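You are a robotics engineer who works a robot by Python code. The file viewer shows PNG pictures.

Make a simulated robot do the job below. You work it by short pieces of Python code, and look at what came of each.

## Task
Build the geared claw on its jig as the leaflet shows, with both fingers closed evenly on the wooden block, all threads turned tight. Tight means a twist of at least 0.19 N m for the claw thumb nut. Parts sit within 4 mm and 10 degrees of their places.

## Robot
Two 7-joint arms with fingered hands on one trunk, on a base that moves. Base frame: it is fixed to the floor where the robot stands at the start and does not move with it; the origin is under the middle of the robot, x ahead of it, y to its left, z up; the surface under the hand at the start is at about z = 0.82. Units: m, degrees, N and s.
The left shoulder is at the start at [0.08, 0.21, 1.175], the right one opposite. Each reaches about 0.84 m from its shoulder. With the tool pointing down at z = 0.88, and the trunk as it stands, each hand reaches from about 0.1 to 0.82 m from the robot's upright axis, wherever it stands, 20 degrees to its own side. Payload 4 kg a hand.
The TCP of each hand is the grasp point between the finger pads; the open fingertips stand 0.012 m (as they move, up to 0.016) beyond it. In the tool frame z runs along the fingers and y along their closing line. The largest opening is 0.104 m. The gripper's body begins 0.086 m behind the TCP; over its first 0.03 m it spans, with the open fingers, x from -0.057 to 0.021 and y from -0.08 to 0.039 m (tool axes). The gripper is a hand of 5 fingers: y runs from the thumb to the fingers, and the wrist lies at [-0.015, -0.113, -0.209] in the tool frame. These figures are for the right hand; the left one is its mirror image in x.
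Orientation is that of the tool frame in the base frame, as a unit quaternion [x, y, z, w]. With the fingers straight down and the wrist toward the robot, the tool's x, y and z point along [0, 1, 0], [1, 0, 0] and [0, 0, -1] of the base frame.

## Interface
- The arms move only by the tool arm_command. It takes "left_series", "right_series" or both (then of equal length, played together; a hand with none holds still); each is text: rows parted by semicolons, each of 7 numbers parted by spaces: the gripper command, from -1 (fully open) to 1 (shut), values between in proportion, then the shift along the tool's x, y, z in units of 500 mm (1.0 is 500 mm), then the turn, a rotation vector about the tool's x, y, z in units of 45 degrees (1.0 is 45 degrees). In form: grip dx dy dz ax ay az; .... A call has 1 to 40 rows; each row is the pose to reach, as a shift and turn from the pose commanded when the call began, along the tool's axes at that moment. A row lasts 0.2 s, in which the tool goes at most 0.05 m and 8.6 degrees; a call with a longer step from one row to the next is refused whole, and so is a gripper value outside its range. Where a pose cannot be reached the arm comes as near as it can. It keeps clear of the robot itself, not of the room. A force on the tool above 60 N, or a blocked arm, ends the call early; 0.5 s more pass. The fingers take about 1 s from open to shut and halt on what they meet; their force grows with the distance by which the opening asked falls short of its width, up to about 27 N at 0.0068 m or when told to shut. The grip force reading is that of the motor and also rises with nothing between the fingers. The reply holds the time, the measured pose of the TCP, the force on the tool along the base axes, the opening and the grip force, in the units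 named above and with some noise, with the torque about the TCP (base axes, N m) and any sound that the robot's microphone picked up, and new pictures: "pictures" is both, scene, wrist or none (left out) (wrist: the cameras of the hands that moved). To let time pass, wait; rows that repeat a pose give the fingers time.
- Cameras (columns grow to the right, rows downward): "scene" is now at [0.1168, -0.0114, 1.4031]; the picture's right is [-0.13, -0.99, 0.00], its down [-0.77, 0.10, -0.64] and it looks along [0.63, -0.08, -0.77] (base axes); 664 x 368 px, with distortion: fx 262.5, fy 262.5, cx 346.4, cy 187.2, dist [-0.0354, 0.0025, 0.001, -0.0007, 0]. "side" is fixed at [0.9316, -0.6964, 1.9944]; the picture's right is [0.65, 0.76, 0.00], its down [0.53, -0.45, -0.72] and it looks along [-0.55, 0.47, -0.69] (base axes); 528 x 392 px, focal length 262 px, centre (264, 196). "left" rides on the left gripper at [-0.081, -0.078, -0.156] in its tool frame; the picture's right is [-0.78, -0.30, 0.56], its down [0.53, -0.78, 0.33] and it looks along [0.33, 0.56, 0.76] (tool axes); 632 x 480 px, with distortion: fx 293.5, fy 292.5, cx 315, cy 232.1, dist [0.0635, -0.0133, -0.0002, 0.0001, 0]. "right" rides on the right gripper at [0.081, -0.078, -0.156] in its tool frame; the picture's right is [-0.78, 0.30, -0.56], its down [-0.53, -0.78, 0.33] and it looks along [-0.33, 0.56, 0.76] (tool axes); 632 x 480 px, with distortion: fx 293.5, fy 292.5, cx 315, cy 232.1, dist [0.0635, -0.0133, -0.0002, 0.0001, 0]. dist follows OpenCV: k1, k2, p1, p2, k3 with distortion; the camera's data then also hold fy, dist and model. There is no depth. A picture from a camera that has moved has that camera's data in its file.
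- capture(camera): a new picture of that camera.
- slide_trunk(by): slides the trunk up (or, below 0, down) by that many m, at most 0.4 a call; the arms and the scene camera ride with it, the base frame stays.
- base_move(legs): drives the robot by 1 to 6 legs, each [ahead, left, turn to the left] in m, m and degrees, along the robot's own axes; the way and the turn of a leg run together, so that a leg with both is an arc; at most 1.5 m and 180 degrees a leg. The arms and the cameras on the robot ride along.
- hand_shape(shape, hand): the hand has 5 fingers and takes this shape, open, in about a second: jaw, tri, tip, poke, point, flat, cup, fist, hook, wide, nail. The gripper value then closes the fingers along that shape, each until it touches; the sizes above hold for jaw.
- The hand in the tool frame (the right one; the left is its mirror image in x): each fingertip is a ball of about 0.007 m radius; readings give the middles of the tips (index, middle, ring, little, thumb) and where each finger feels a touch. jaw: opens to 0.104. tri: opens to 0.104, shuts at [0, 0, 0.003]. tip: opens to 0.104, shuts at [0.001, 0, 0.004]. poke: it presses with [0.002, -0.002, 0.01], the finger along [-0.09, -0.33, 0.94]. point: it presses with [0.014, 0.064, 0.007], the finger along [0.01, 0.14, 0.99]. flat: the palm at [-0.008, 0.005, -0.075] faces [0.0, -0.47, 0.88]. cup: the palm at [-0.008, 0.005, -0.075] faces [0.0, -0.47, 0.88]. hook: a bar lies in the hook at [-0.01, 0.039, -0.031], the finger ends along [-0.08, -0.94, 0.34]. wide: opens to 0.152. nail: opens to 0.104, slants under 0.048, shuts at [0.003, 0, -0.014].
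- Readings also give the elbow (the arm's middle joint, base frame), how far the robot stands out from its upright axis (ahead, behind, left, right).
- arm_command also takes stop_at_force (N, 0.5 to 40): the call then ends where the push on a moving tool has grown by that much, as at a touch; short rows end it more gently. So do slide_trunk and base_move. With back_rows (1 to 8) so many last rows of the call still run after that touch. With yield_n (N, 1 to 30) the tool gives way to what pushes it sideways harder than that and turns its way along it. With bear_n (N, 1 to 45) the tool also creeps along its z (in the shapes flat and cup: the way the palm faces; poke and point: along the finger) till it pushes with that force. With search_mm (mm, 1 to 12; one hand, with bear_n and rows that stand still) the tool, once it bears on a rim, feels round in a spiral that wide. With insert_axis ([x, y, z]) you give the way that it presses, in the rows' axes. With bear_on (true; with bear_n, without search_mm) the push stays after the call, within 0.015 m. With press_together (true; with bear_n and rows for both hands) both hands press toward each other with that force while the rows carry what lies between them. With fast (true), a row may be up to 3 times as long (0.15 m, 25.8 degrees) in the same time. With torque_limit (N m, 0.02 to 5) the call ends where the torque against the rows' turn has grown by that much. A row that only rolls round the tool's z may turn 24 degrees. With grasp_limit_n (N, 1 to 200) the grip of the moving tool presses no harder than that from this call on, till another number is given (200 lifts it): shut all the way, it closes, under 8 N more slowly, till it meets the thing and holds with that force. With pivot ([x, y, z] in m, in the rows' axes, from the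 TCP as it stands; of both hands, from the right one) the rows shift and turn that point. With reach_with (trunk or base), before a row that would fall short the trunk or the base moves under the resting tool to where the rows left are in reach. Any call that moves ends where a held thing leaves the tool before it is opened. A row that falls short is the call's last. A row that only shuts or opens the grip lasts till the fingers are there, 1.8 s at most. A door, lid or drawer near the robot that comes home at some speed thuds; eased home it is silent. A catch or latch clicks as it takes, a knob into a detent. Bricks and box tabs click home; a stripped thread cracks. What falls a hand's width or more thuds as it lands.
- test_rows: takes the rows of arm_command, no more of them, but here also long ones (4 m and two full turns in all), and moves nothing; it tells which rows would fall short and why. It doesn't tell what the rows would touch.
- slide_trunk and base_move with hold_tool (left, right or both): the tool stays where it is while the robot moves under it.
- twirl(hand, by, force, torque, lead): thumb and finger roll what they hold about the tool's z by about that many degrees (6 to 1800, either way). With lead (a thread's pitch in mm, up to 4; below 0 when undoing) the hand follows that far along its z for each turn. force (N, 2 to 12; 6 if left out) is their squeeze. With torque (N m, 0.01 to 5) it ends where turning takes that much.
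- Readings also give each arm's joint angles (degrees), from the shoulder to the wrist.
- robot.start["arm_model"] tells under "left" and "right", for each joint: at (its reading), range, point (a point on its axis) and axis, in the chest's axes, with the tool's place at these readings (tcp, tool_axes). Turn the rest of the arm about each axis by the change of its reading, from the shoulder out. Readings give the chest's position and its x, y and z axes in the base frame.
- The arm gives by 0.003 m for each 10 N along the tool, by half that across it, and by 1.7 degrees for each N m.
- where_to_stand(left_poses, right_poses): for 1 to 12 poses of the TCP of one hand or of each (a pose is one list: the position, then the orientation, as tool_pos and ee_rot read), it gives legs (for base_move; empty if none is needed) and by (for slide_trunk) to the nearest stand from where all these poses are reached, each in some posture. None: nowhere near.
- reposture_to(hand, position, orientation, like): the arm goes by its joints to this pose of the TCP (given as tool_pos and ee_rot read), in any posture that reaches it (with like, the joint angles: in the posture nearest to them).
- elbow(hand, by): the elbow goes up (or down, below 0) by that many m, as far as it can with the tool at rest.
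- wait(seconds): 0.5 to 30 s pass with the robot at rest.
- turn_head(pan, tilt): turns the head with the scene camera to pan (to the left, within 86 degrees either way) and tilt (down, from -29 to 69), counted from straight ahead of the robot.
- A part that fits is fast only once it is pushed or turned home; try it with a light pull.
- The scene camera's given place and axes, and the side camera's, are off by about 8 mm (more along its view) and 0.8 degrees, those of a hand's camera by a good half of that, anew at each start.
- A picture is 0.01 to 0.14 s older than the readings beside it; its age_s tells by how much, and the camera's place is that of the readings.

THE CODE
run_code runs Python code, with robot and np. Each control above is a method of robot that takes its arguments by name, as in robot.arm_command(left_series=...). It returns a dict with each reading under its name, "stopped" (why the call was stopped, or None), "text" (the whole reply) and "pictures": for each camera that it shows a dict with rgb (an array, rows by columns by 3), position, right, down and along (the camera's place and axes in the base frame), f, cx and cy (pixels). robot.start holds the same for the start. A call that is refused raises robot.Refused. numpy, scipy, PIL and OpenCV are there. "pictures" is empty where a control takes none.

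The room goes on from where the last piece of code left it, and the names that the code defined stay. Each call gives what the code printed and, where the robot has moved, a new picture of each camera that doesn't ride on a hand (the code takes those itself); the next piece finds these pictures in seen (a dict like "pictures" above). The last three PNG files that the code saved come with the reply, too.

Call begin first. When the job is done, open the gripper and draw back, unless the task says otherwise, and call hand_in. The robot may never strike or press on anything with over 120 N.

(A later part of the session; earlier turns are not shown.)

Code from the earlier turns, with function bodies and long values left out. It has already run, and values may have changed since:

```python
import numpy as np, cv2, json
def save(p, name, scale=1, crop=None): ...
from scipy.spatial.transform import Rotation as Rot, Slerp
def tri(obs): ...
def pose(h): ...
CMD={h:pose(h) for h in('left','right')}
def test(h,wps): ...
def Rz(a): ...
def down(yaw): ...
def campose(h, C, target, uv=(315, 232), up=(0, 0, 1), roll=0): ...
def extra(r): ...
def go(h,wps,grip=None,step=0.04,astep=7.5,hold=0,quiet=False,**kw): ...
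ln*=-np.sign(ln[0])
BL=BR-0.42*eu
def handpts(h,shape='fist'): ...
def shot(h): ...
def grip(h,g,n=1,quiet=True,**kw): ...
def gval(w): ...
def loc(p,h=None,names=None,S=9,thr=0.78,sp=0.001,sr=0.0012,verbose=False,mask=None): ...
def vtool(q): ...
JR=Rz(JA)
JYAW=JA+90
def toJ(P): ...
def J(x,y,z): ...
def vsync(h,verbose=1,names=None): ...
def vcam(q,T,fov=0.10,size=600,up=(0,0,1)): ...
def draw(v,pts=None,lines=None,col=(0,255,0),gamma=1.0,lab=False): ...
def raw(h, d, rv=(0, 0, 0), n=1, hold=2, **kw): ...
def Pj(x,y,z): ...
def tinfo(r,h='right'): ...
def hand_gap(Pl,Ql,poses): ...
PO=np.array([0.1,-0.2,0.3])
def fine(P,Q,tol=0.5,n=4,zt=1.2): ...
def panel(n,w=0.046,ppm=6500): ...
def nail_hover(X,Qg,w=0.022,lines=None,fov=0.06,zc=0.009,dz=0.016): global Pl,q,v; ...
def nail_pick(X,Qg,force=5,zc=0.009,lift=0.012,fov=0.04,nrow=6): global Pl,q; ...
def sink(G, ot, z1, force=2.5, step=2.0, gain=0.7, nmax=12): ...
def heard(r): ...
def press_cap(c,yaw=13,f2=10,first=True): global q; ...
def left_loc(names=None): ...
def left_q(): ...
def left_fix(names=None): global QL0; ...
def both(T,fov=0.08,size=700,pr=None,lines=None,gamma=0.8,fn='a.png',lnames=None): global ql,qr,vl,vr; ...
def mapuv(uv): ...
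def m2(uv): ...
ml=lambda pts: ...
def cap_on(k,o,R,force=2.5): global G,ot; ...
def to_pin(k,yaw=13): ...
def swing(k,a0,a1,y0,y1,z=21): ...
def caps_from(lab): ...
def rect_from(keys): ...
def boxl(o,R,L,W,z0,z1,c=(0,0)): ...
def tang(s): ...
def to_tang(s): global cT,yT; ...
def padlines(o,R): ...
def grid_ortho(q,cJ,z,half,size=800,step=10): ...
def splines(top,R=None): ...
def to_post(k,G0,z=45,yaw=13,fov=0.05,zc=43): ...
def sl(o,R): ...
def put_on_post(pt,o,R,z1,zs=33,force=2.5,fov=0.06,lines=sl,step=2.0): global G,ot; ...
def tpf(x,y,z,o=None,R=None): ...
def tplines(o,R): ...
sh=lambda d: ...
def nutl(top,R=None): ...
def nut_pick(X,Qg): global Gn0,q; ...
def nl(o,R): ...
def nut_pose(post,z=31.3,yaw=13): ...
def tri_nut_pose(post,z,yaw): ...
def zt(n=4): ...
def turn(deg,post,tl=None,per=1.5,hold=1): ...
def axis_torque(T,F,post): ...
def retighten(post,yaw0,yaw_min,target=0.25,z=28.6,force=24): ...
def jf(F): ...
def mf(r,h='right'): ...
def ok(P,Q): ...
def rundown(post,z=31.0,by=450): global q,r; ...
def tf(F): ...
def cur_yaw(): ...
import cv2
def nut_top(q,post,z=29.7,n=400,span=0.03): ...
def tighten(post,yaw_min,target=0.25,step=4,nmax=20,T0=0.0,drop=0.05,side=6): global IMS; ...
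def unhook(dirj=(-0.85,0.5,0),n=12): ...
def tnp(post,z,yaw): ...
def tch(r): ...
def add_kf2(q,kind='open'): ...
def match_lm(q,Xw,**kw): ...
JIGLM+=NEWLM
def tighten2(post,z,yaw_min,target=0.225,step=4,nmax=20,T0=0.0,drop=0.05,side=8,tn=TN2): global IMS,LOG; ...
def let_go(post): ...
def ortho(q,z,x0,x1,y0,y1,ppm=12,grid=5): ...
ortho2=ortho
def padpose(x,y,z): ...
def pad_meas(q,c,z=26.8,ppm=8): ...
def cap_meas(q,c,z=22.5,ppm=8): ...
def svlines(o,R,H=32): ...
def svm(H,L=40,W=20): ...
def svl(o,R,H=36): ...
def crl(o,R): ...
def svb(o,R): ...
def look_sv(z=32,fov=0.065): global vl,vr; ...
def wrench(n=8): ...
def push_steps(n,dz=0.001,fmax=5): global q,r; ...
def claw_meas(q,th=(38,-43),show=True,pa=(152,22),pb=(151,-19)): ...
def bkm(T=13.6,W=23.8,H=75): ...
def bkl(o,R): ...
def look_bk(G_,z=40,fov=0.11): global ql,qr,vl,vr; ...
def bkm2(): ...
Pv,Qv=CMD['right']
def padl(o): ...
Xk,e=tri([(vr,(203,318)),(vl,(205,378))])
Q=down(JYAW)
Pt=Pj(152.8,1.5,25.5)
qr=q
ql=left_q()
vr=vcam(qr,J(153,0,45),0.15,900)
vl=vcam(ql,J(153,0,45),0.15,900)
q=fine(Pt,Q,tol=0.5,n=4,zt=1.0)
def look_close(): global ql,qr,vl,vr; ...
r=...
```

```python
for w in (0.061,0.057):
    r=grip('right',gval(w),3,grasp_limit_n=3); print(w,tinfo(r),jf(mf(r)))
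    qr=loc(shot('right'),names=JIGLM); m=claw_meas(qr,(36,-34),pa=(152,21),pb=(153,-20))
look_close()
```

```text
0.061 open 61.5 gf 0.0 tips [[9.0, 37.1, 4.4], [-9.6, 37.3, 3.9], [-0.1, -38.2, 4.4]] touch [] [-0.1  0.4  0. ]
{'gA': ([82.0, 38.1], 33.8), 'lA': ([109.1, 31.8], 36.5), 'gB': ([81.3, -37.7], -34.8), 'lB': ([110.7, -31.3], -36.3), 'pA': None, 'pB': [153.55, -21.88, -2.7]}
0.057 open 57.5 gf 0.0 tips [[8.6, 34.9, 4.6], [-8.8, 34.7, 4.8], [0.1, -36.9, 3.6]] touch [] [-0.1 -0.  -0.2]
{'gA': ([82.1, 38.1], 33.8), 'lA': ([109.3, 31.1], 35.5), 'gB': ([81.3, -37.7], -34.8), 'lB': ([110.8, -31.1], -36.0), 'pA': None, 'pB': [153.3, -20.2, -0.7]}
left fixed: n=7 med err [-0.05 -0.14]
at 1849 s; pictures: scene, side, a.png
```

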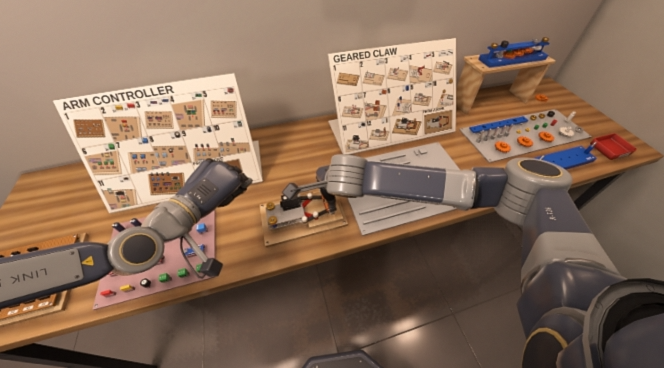

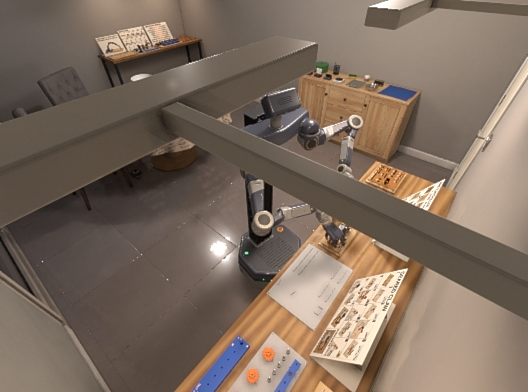

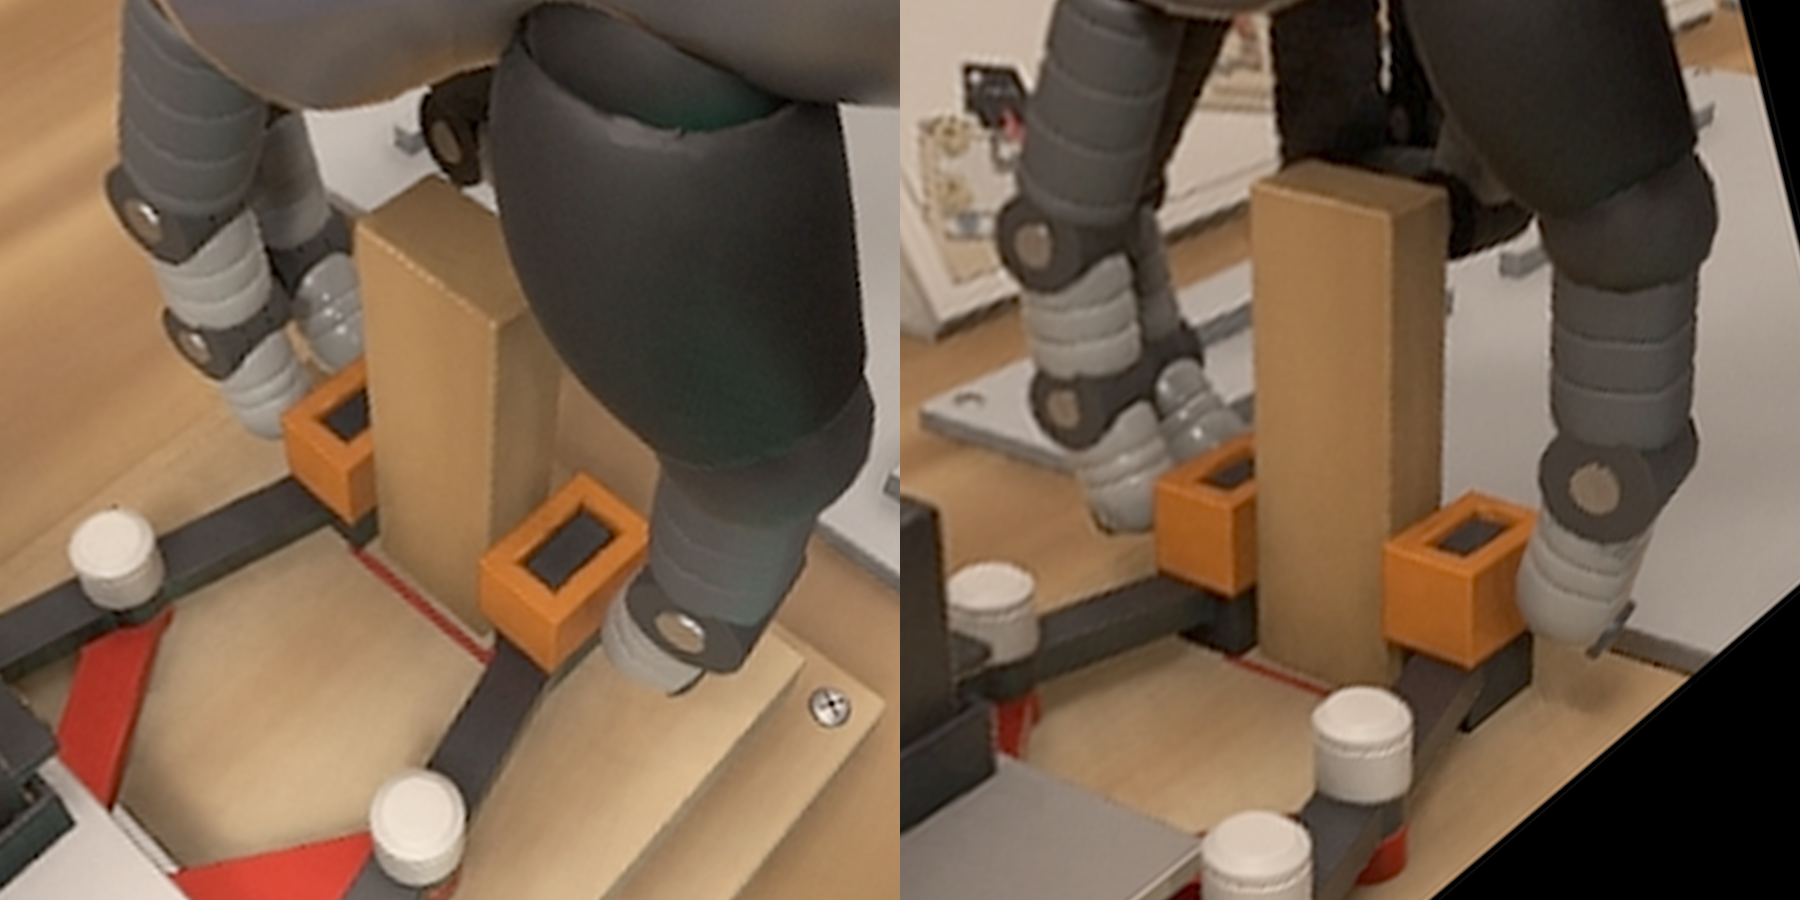

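```python
r=grip('right',gval(0.047),6,grasp_limit_n=4); print(tinfo(r),jf(mf(r)),heard(r))
look_close(); m=claw_meas(qr,(36,-34),pa=(152,21),pb=(153,-20))
```

```text
open 50.4 gf 3.9 tips [[8.8, 32.3, 4.0], [-9.5, 32.8, 4.2], [0.4, -34.1, 3.1]] touch ['right_touch: [[0.0098, 0.027, 0.0041], [-0.0088, 0.0256, 0.0037], -, -, [0.0009, -0.0279, 0.0035]]'] [ 0.3  0.2 -0.3] []
left fixed: n=7 med err [ 0.14 -0.15]
{'gA': ([82.3, 38.0], 33.5), 'lA': ([109.8, 30.2], 33.9), 'gB': ([81.0, -38.7], -36.2), 'lB': ([110.8, -31.1], -36.0), 'pA': None, 'pB': [153.18, -20.85, -1.1]}
at 1852 s; pictures: scene, side, a.png
```

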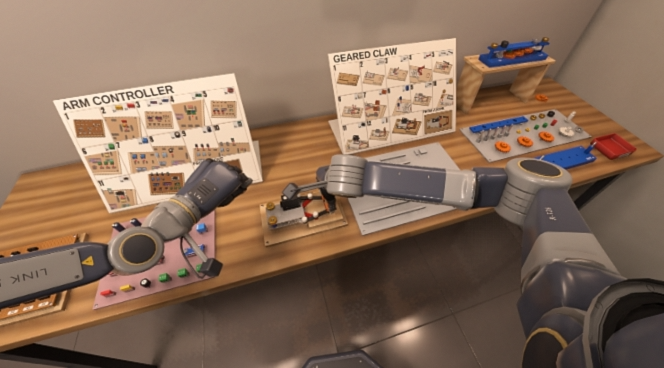

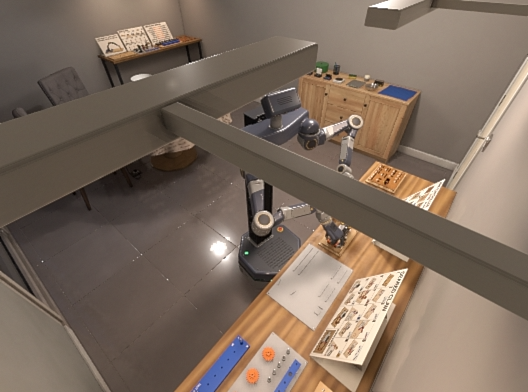

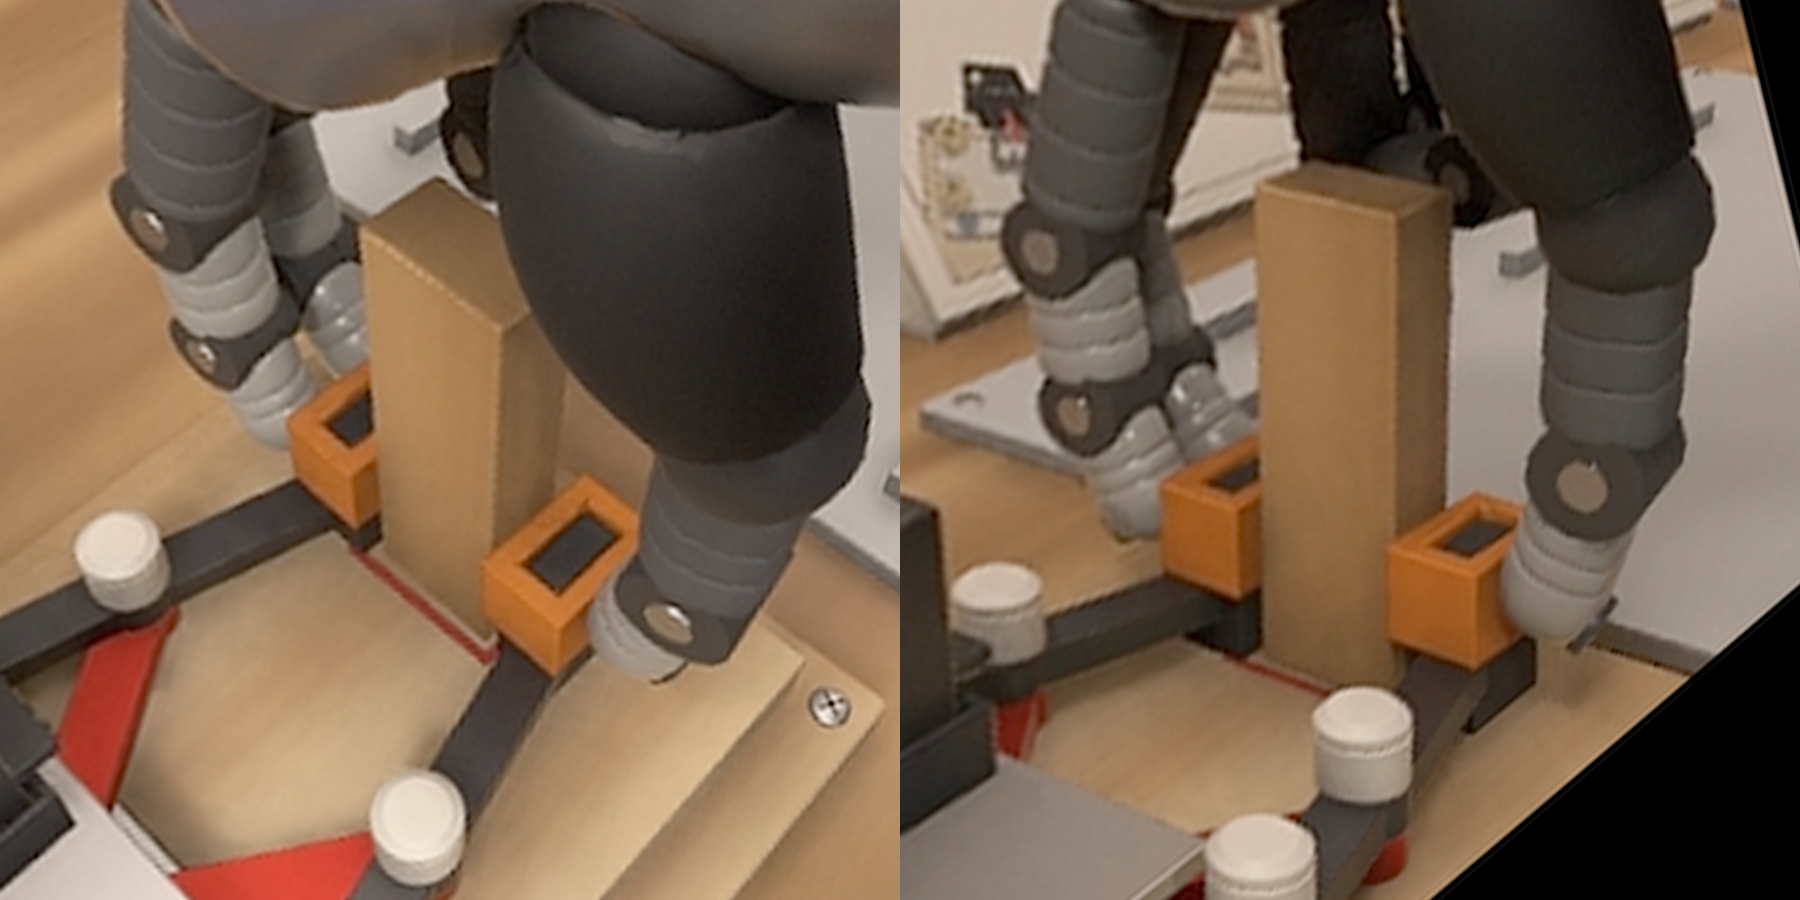

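```python
for i in range(4):
    r=raw('right',JR.apply([0,0.0006,0]),n=2,hold=3)
    qr=vsync('right',names=JIGLM,verbose=0); print(np.round(toJ(CMD['right'][0])-PO,1),jf(mf(r)),end=' '); m=claw_meas(qr,(36,-34),pa=(152,21),pb=(153,-20))
    if m['pB'] and m['pB'][1]>-19.9: break
look_close()
```

```text
[153.3   2.4  25.4] [-0.2 -0.  -0.7] {'gA': ([81.9, 38.7], 34.6), 'lA': ([109.5, 30.8], 34.9), 'gB': ([81.5, -38.1], -35.1), 'lB': ([111.1, -30.7], -35.3), 'pA': None, 'pB': [153.65, -19.66, -0.6]}
left fixed: n=7 med err [ 0.14 -0.15]
at 1853 s; pictures: scene, side, a.png
```

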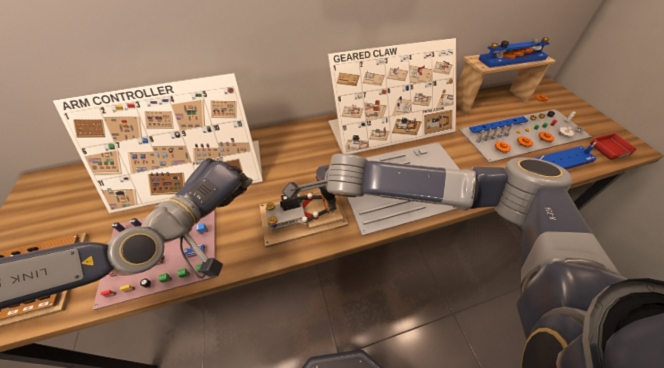

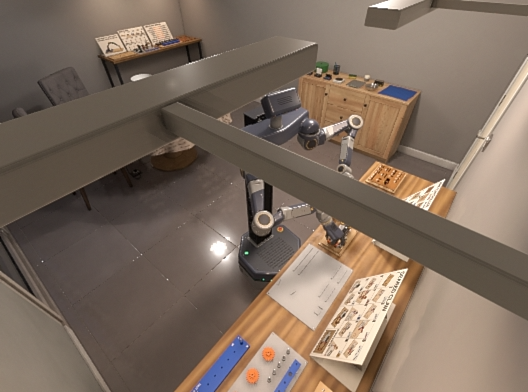

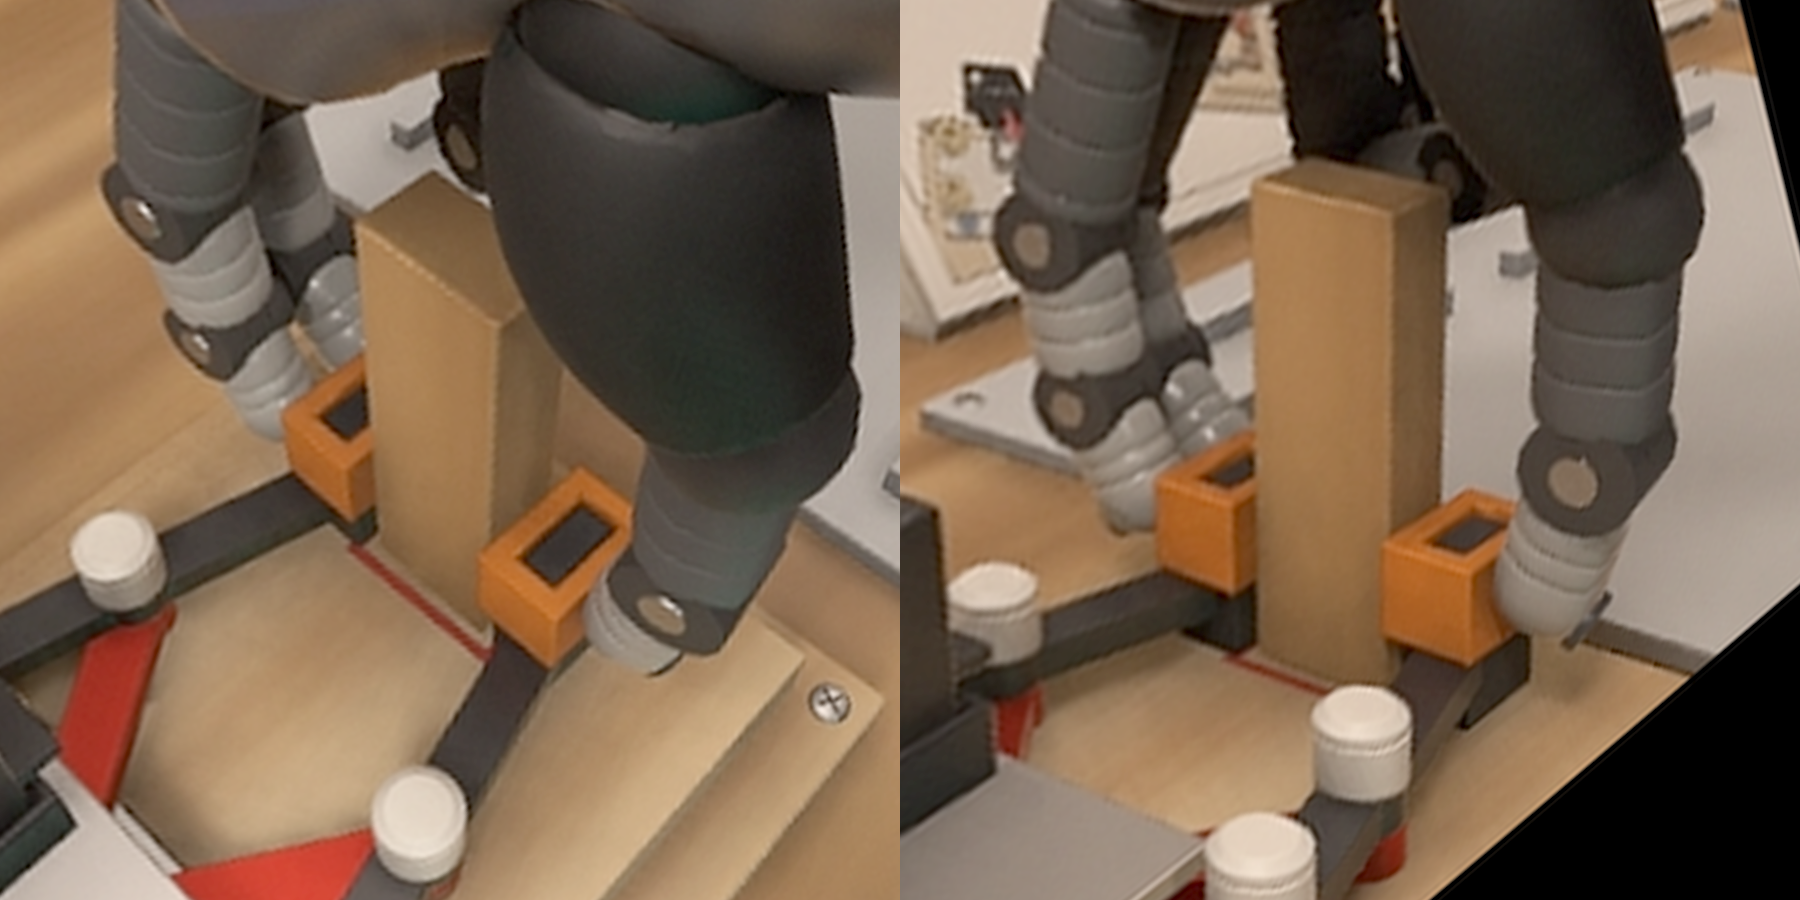

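```python
r=grip('right',gval(0.047),3,grasp_limit_n=1.5); print(tinfo(r))
r=grip('right',gval(0.058),3); print(tinfo(r))
r=grip('right',gval(0.076),3,grasp_limit_n=200); print(tinfo(r)); CMD['right']=pose('right')
r=raw('right',np.array([0,0,0.02]),n=7,hold=0); r=raw('right',np.array([0,0,0.075]),n=10,hold=3); CMD['right']=pose('right')
qr=loc(shot('right'),names=JIGLM,verbose=1); ql=left_q(); CMD['right']=vtool(qr)
vr=vcam(qr,J(140,0,30),0.14,900); vl=vcam(ql,J(145,0,35),0.13,900)
save(np.hstack([draw(vr,gamma=0.7),draw(vl,gamma=0.7)]),'a.png'); m=claw_meas(qr,(36,-34),pa=(152,20),pb=(153,-20))
```

```text
open 51.7 gf 1.1 tips [[8.8, 32.3, 4.0], [-9.5, 32.8, 4.2], [-0.2, -34.5, 3.5]] touch ['right_touch: [[0.009, 0.0273, 0.0046], [-0.0085, 0.0254, 0.0042], -, -, [0.0, -0.0288, 0.0024]]']
open 58.3 gf 0.0 tips [[9.1, 35.4, 4.1], [-8.6, 36.0, 4.4], [-0.4, -38.6, 3.4]] touch []
open 76.5 gf 0.0 tips [[8.6, 44.5, 3.9], [-9.5, 44.8, 4.0], [-0.3, -45.7, 2.8]] touch []
right n=11 med=0.27 d=[ 0.2  0.6 -0. ] [ 0.06 -0.03 -0.01] 
left fixed: n=19 med err [ 0.06 -0.22]
{'gA': ([80.4, 39.0], 36.2), 'lA': ([109.6, 30.8], 34.8), 'gB': ([81.5, -38.0], -35.0), 'lB': ([110.8, -31.0], -35.9), 'pA': None, 'pB': [153.49, -20.39, -2.3]}
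at 1860 s; pictures: scene, side, a.png
```

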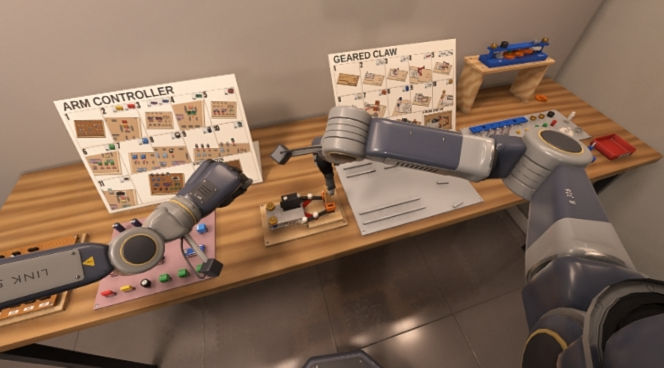

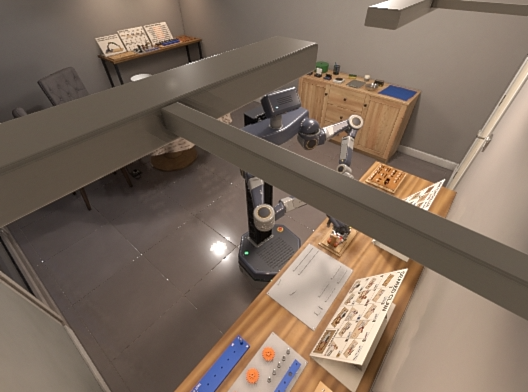

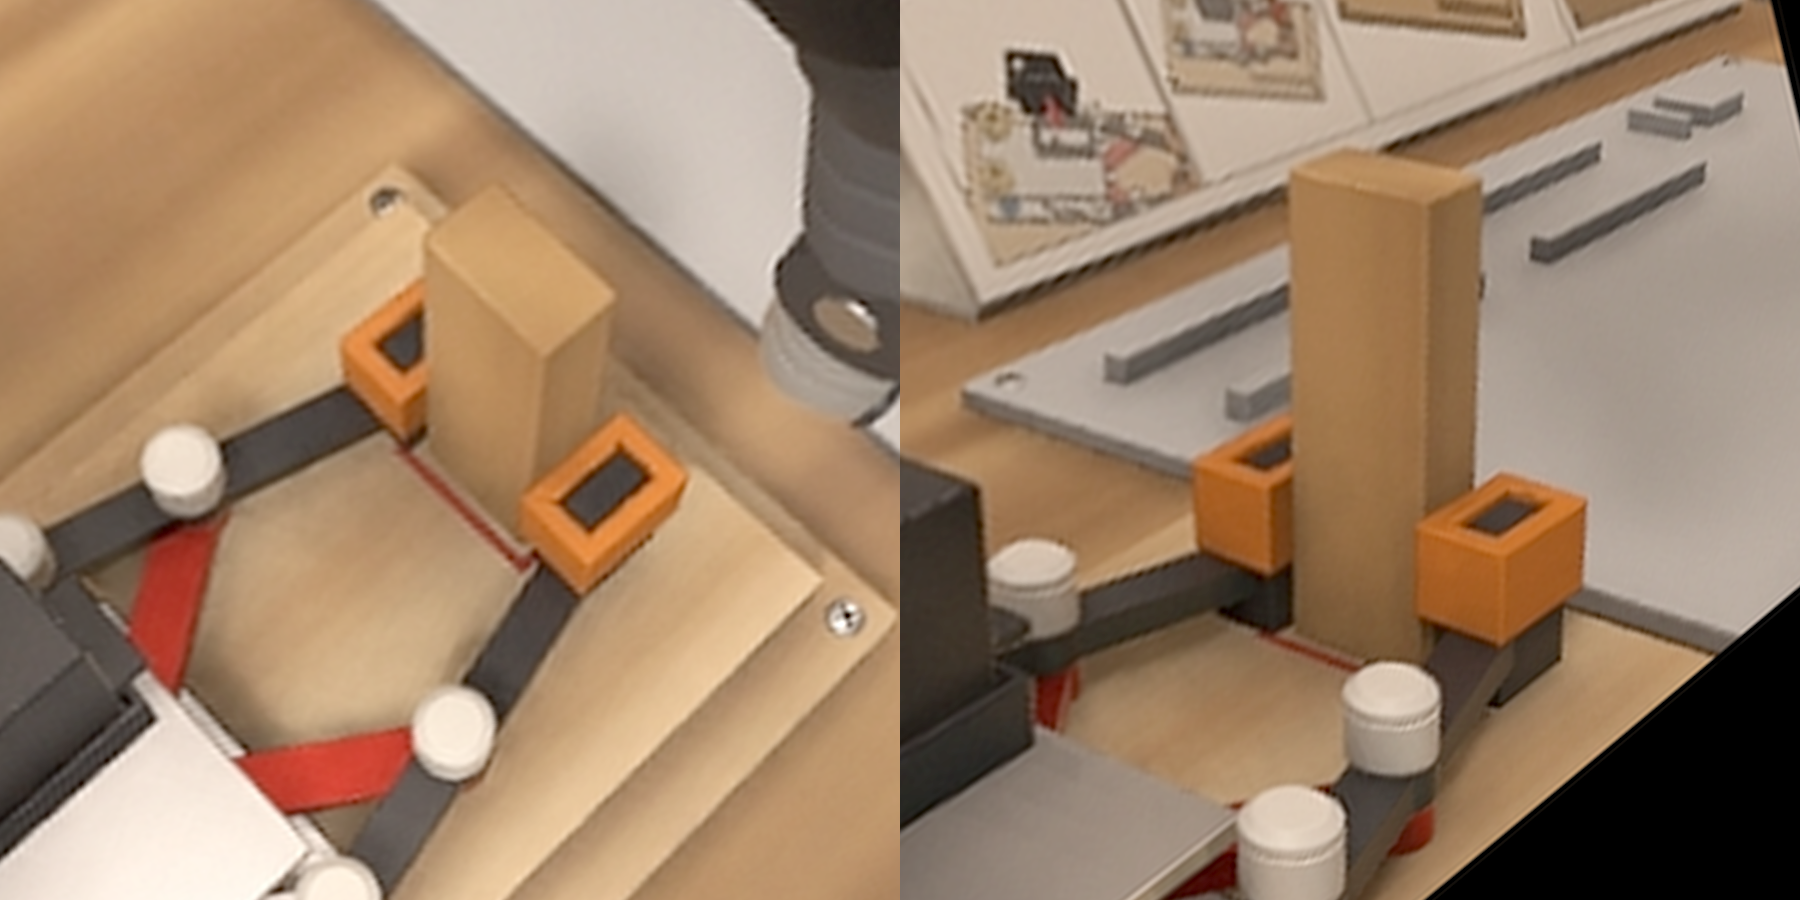

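```python
vl=vcam(ql,J(153,0,35),0.13,900); im=draw(vl,gamma=0.7).copy()
for p_ in [(483,541),(565,573),(566,665),(258,478),(336,503),(337,594),(353,183),(493,211),(547,189),(359,650),(570,490)]: cv2.circle(im,p_,2,(0,255,0),-1)
save(im,'a.png')
obst=np.vstack([np.array([Pj(x,y,z) for x in(146,160) for y in(-12,0,12) for z in(0,25,50,75)]),np.array([Pj(x,y,z) for x in(32,57,83) for y in(4,25) for z in(30,54)]),np.array([Pj(x,y,27) for x in(0,80,110,140,165) for y in(-40,-25,25,40)])])
Pl,Ql=pose('left'); res=[]
for C in (Pj(250,0.3,110),Pj(240,0.3,140),Pj(225,0.3,160)):
  for uv in [(u_,v_) for u_ in(90,200,315,500) for v_ in(80,160,240,400)]:
    for roll in range(0,360,15):
        P,Q=campose('right',C,Pj(153,0.3,27),uv,roll=roll); W=P+Q.apply(handpts('right','open'))
        d=np.linalg.norm(W[:,None]-obst[None],axis=2).min(); zmin=W[:,2].min()-0.826; lf=((W-BL)@ln).min()
        tilt=np.degrees(np.arccos(-Q.apply([0,0,1])[2]))
        if d>0.04 and zmin>0.035 and lf>0.03 and tilt<60 and hand_gap(Pl,Ql,[(P,Q)])>0.04: res.append((round(tilt),np.round(toJ(C)).tolist(),uv,roll,round(d,3),round(zmin,3),P,Q))
print(len(res)); res.sort(key=lambda t:(t[1][2],t[0]))
n=0
for t in res:
    s=test('right',[(t[6],t[7])]).split('\n')[0]
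    if 'every row' in s: print(t[:6],np.round(t[6],3)); n+=1
    if n>7: break
```

```text
12
(48, [250.0, 0.0, 110.0], (90, 80), 285, np.float64(0.064), np.float64(0.058)) [0.641 0.186 0.925]
(48, [250.0, 0.0, 110.0], (90, 160), 285, np.float64(0.041), np.float64(0.056)) [0.607 0.203 0.928]
(58, [250.0, 0.0, 110.0], (90, 80), 270, np.float64(0.051), np.float64(0.086)) [0.615 0.201 0.948]
(32, [240.0, 0.0, 140.0], (90, 160), 300, np.float64(0.056), np.float64(0.046)) [0.63  0.186 0.907]
(34, [240.0, 0.0, 140.0], (90, 80), 300, np.float64(0.067), np.float64(0.051)) [0.659 0.162 0.905]
(43, [240.0, 0.0, 140.0], (90, 80), 285, np.float64(0.058), np.float64(0.073)) [0.641 0.187 0.926]
(51, [240.0, 0.0, 140.0], (90, 80), 270, np.float64(0.042), np.float64(0.091)) [0.614 0.207 0.945]
(21, [225.0, 0.0, 160.0], (90, 160), 315, np.float64(0.069), np.float64(0.042)) [0.646 0.161 0.892]
at 1860 s; pictures: scene, side, a.png
```

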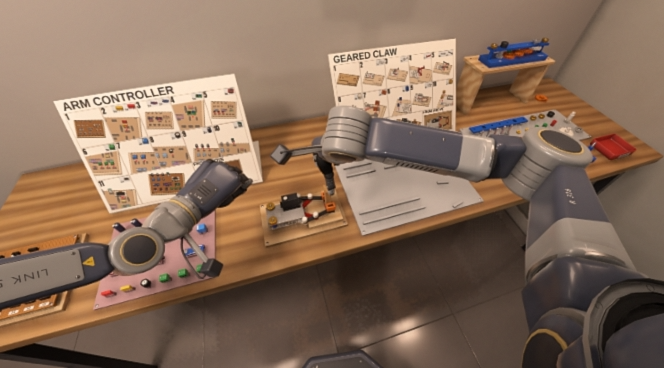

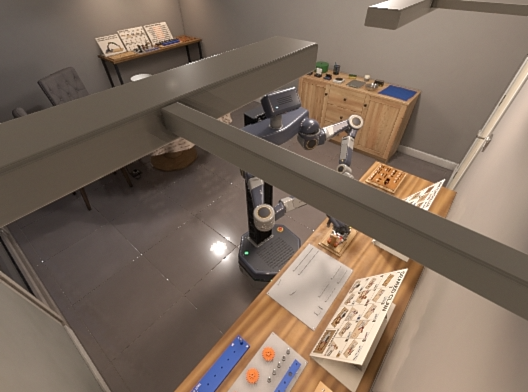

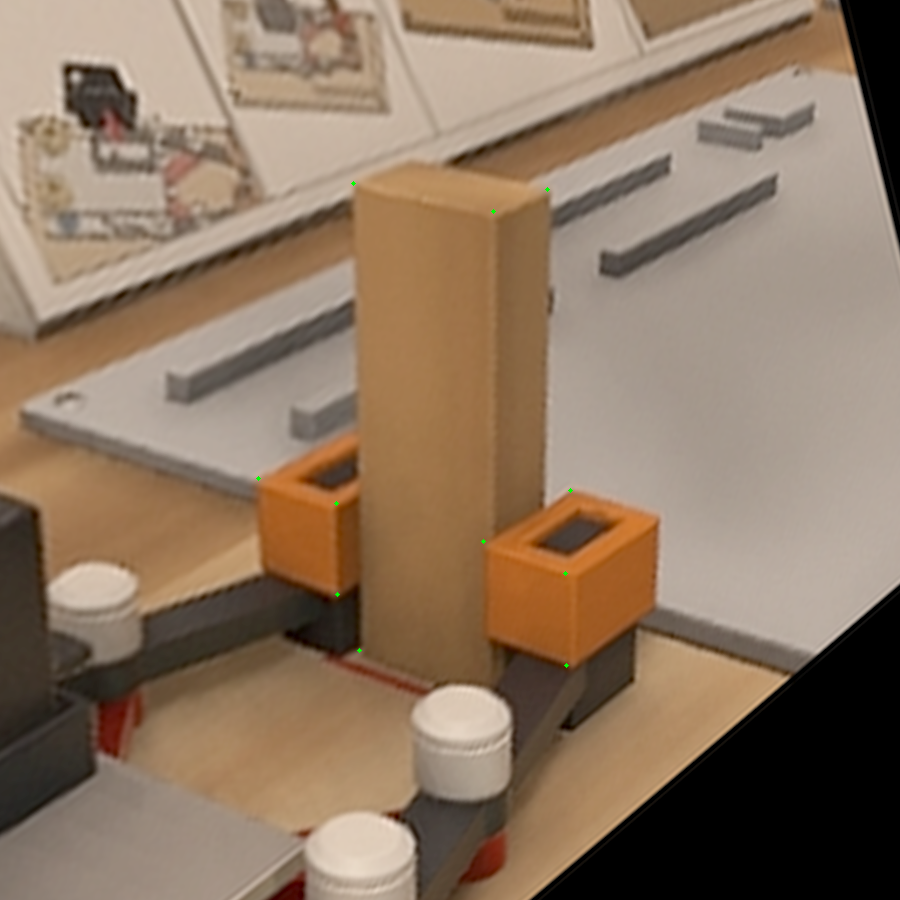

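```python
t=[t for t in res if t[1][2]==110.0 and t[2]==(90,80) and t[3]==285][0]; Pf,Qf=t[6],t[7]
def path_clear(wps):
    P0,Q0=CMD['right']; out=[]
    for P,Q in wps:
        sl=Slerp([0,1],Rot.concatenate([Q0,Q])); dm=[1,1,1,1]
        for s in np.linspace(0.05,1,14):
            Ps,Qs=P0+(P-P0)*s,sl(s); W=Ps+Qs.apply(handpts('right','open'))
            dm=np.minimum(dm,[np.linalg.norm(W[:,None]-obst[None],axis=2).min(),W[:,2].min()-0.826,((W-BL)@ln).min(),hand_gap(Pl,Ql,[(Ps,Qs)])])
        out.append(np.round(dm*1000)); P0,Q0=P,Q
    return out
P0,Q0=CMD['right']
wps=[(P0+[0,0,0.04],Q0),(Pf+[0,0,0.07],Qf),(Pf,Qf)]
print(path_clear(wps)); print(test('right',wps).split('\n')[0])
pc=path_clear(wps)
if min(p.min() for p in pc[1:])>25:
    r=go('right',wps,hold=3,quiet=True,step=0.015,astep=5); print(extra(r))
    qr=loc(shot('right'),names=JIGLM,verbose=2); CMD['right']=vtool(qr); print(np.round(toJ(qr['position'])-PO,1))
    save(np.hstack([draw(vcam(qr,J(153,0,30),0.1,900),gamma=0.8),draw(vcam(qr,J(157,0,24),0.05,900),gamma=0.7)]),'a.png')
```

```text
[array([ 36., 126., 160.,  68.]), array([ 42., 126.,  85.,  71.]), array([64., 58., 50., 72.])]
every row is in reach
["right joints allow a turn about the tool's z of: [360.0, -90.0]"]
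right n=2 med=0.37 d=[0.2 0.  0. ] [-0. -0. -0.] {'jFL': 0.4, 'jcFL': 0.4}
[253.5  -6.2 111.9]
at 1867 s; pictures: scene, side, a.png
```

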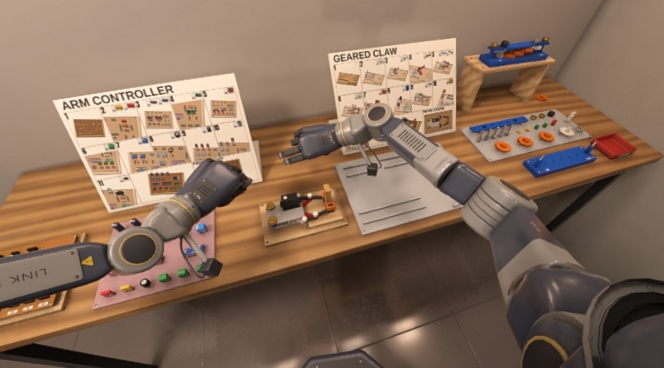

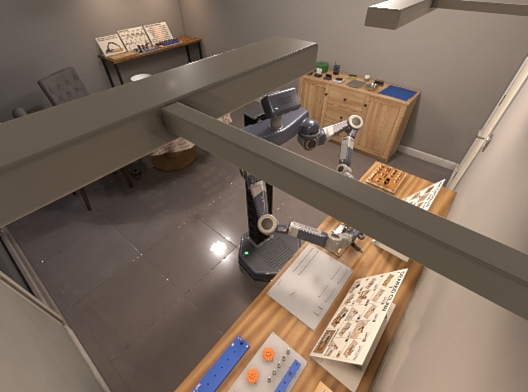

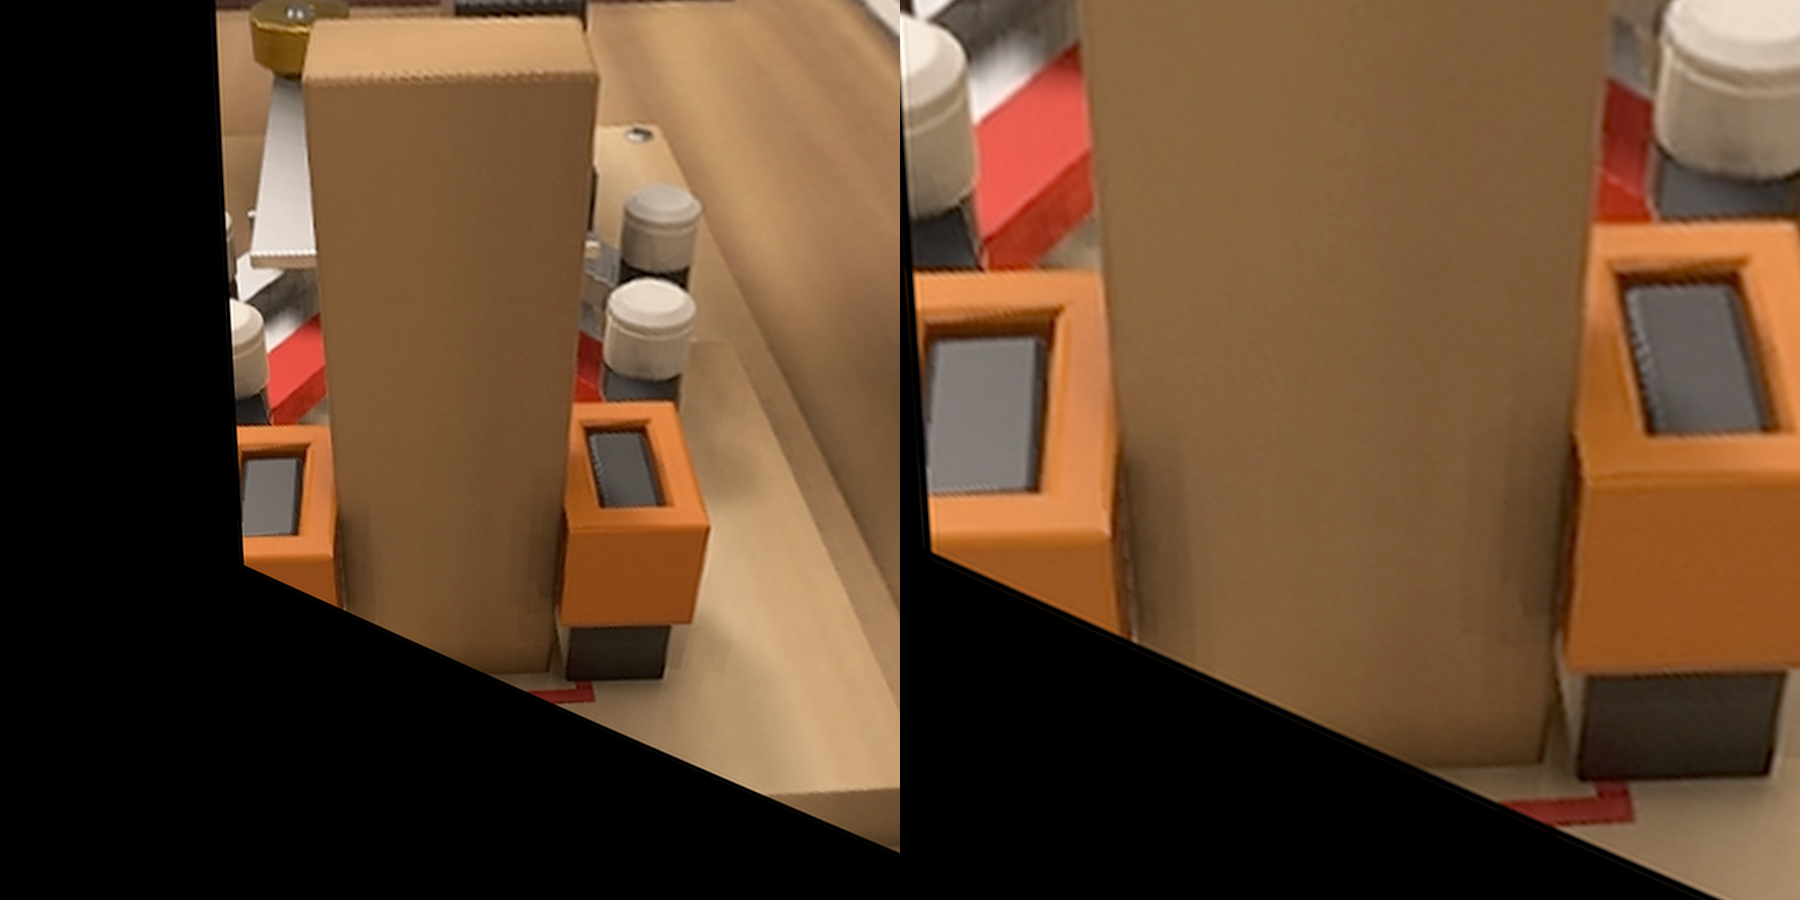

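```python
ims=[]
for Yc in(-11.8,12.3):
    for it in range(2):
        qr=loc(shot('right'),names=JIGLM); c=toJ(qr['position'])-PO; d=JR.apply([0,(Yc-c[1])*1e-3,0])
        if Yc<0 and it==0:
            Pv,Qv=vtool(qr); Cc=np.array(qr['position']); Rr=Rz(4); d=d+(Cc+Rr.apply(Pv-Cc)-Pv); W=Pv+d+(Rr*Qv).apply(handpts('right','open')); print('clear',np.linalg.norm(W[:,None]-obst[None],axis=2).min())
            raw('right',d,(0,0,4),n=4,hold=2)
        else: raw('right',d,n=max(1,int(abs(Yc-c[1])/4)),hold=2)
    qr=loc(shot('right'),names=JIGLM); print(np.round(toJ(qr['position'])-PO,1))
    ims.append(draw(vcam(qr,J(158,Yc,20),0.04,800),gamma=0.7))
CMD['right']=pose('right')
save(np.hstack(ims),'a.png')
```

```text
clear 0.05139841405229131
[252.9 -11.6 113.8]
[252.9  12.6 113. ]
at 1871 s; pictures: scene, side, a.png
```

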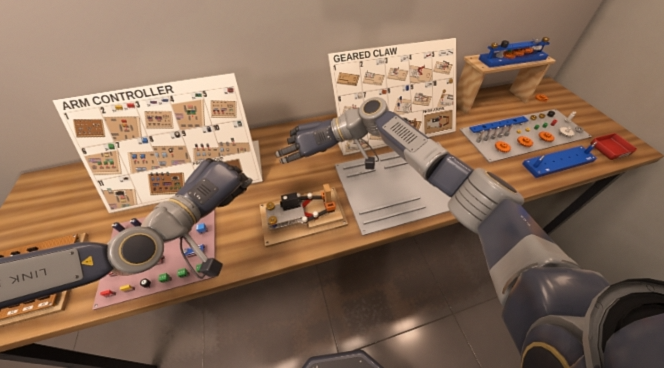

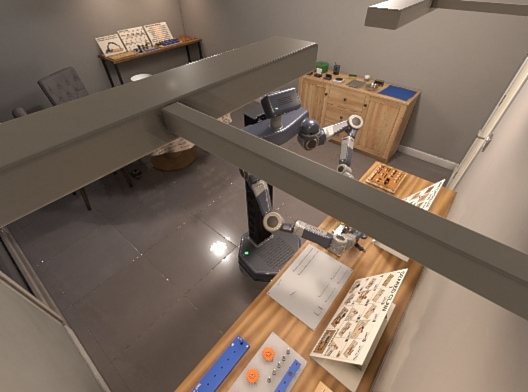

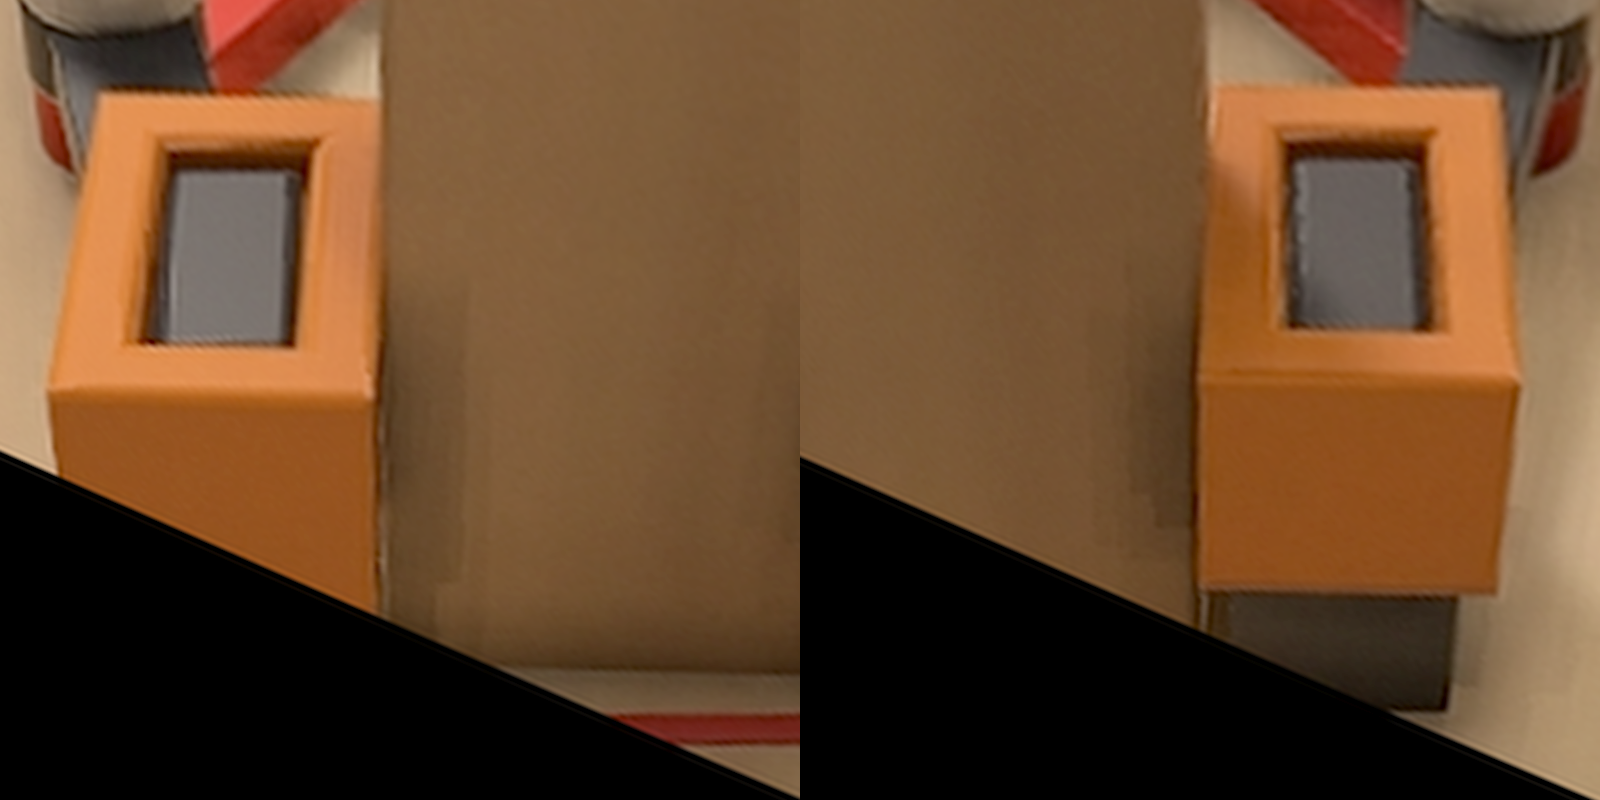

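```python
P0,Q0=CMD['right']
Po,Qo=Pj(165,60,135),down(JYAW+5)
wps=[(P0+[0,0,0.075],Q0),(Po+[0,0,0.02],Qo),(Po,Qo)]
pc=path_clear(wps); print(pc,test('right',wps).split('\n')[0])
if min(p.min() for p in pc)>25:
    r=go('right',wps,hold=3,quiet=True,step=0.015,astep=5); print(extra(r))
    qr=loc(shot('right'),names=JIGLM,verbose=1); CMD['right']=vtool(qr); print(np.round(toJ(qr['position'])-PO,1))
    m=claw_meas(qr,(35,-35),pa=(152,20),pb=(153,-20))
    i1=ortho2(qr,22.5,-25,195,-65,65,ppm=6,grid=1000)
    i2=cv2.resize(panel(14),(780,780))
    save(np.hstack([i1,i2]),'a.png')
    ql=left_q(); save(draw(vcam(ql,J(85,0,25),0.2,1000),gamma=0.8),'b.png')
```

```text
[array([67., 66., 43., 73.]), array([ 52., 132.,  83.,  76.]), array([ 49., 140., 114.,  94.])] every row is in reach
["right joints allow a turn about the tool's z of: [120.0, -110.0]"]
right n=8 med=0.20 d=[ 1.   0.  -0.1] [ 0.05 -0.02 -0.01] 
[ 87.6 -25.8 294.6]
{'gA': ([80.7, 39.3], 36.3), 'lA': ([109.9, 31.1], 35.0), 'gB': ([82.0, -36.9], -33.3), 'lB': ([111.4, -29.9], -34.1), 'pA': [151.14, 19.84, 7.1], 'pB': [153.82, -20.05, -1.3]}
left fixed: n=19 med err [ 0.01 -0.06]
at 1878 s; pictures: scene, side, b.png
```

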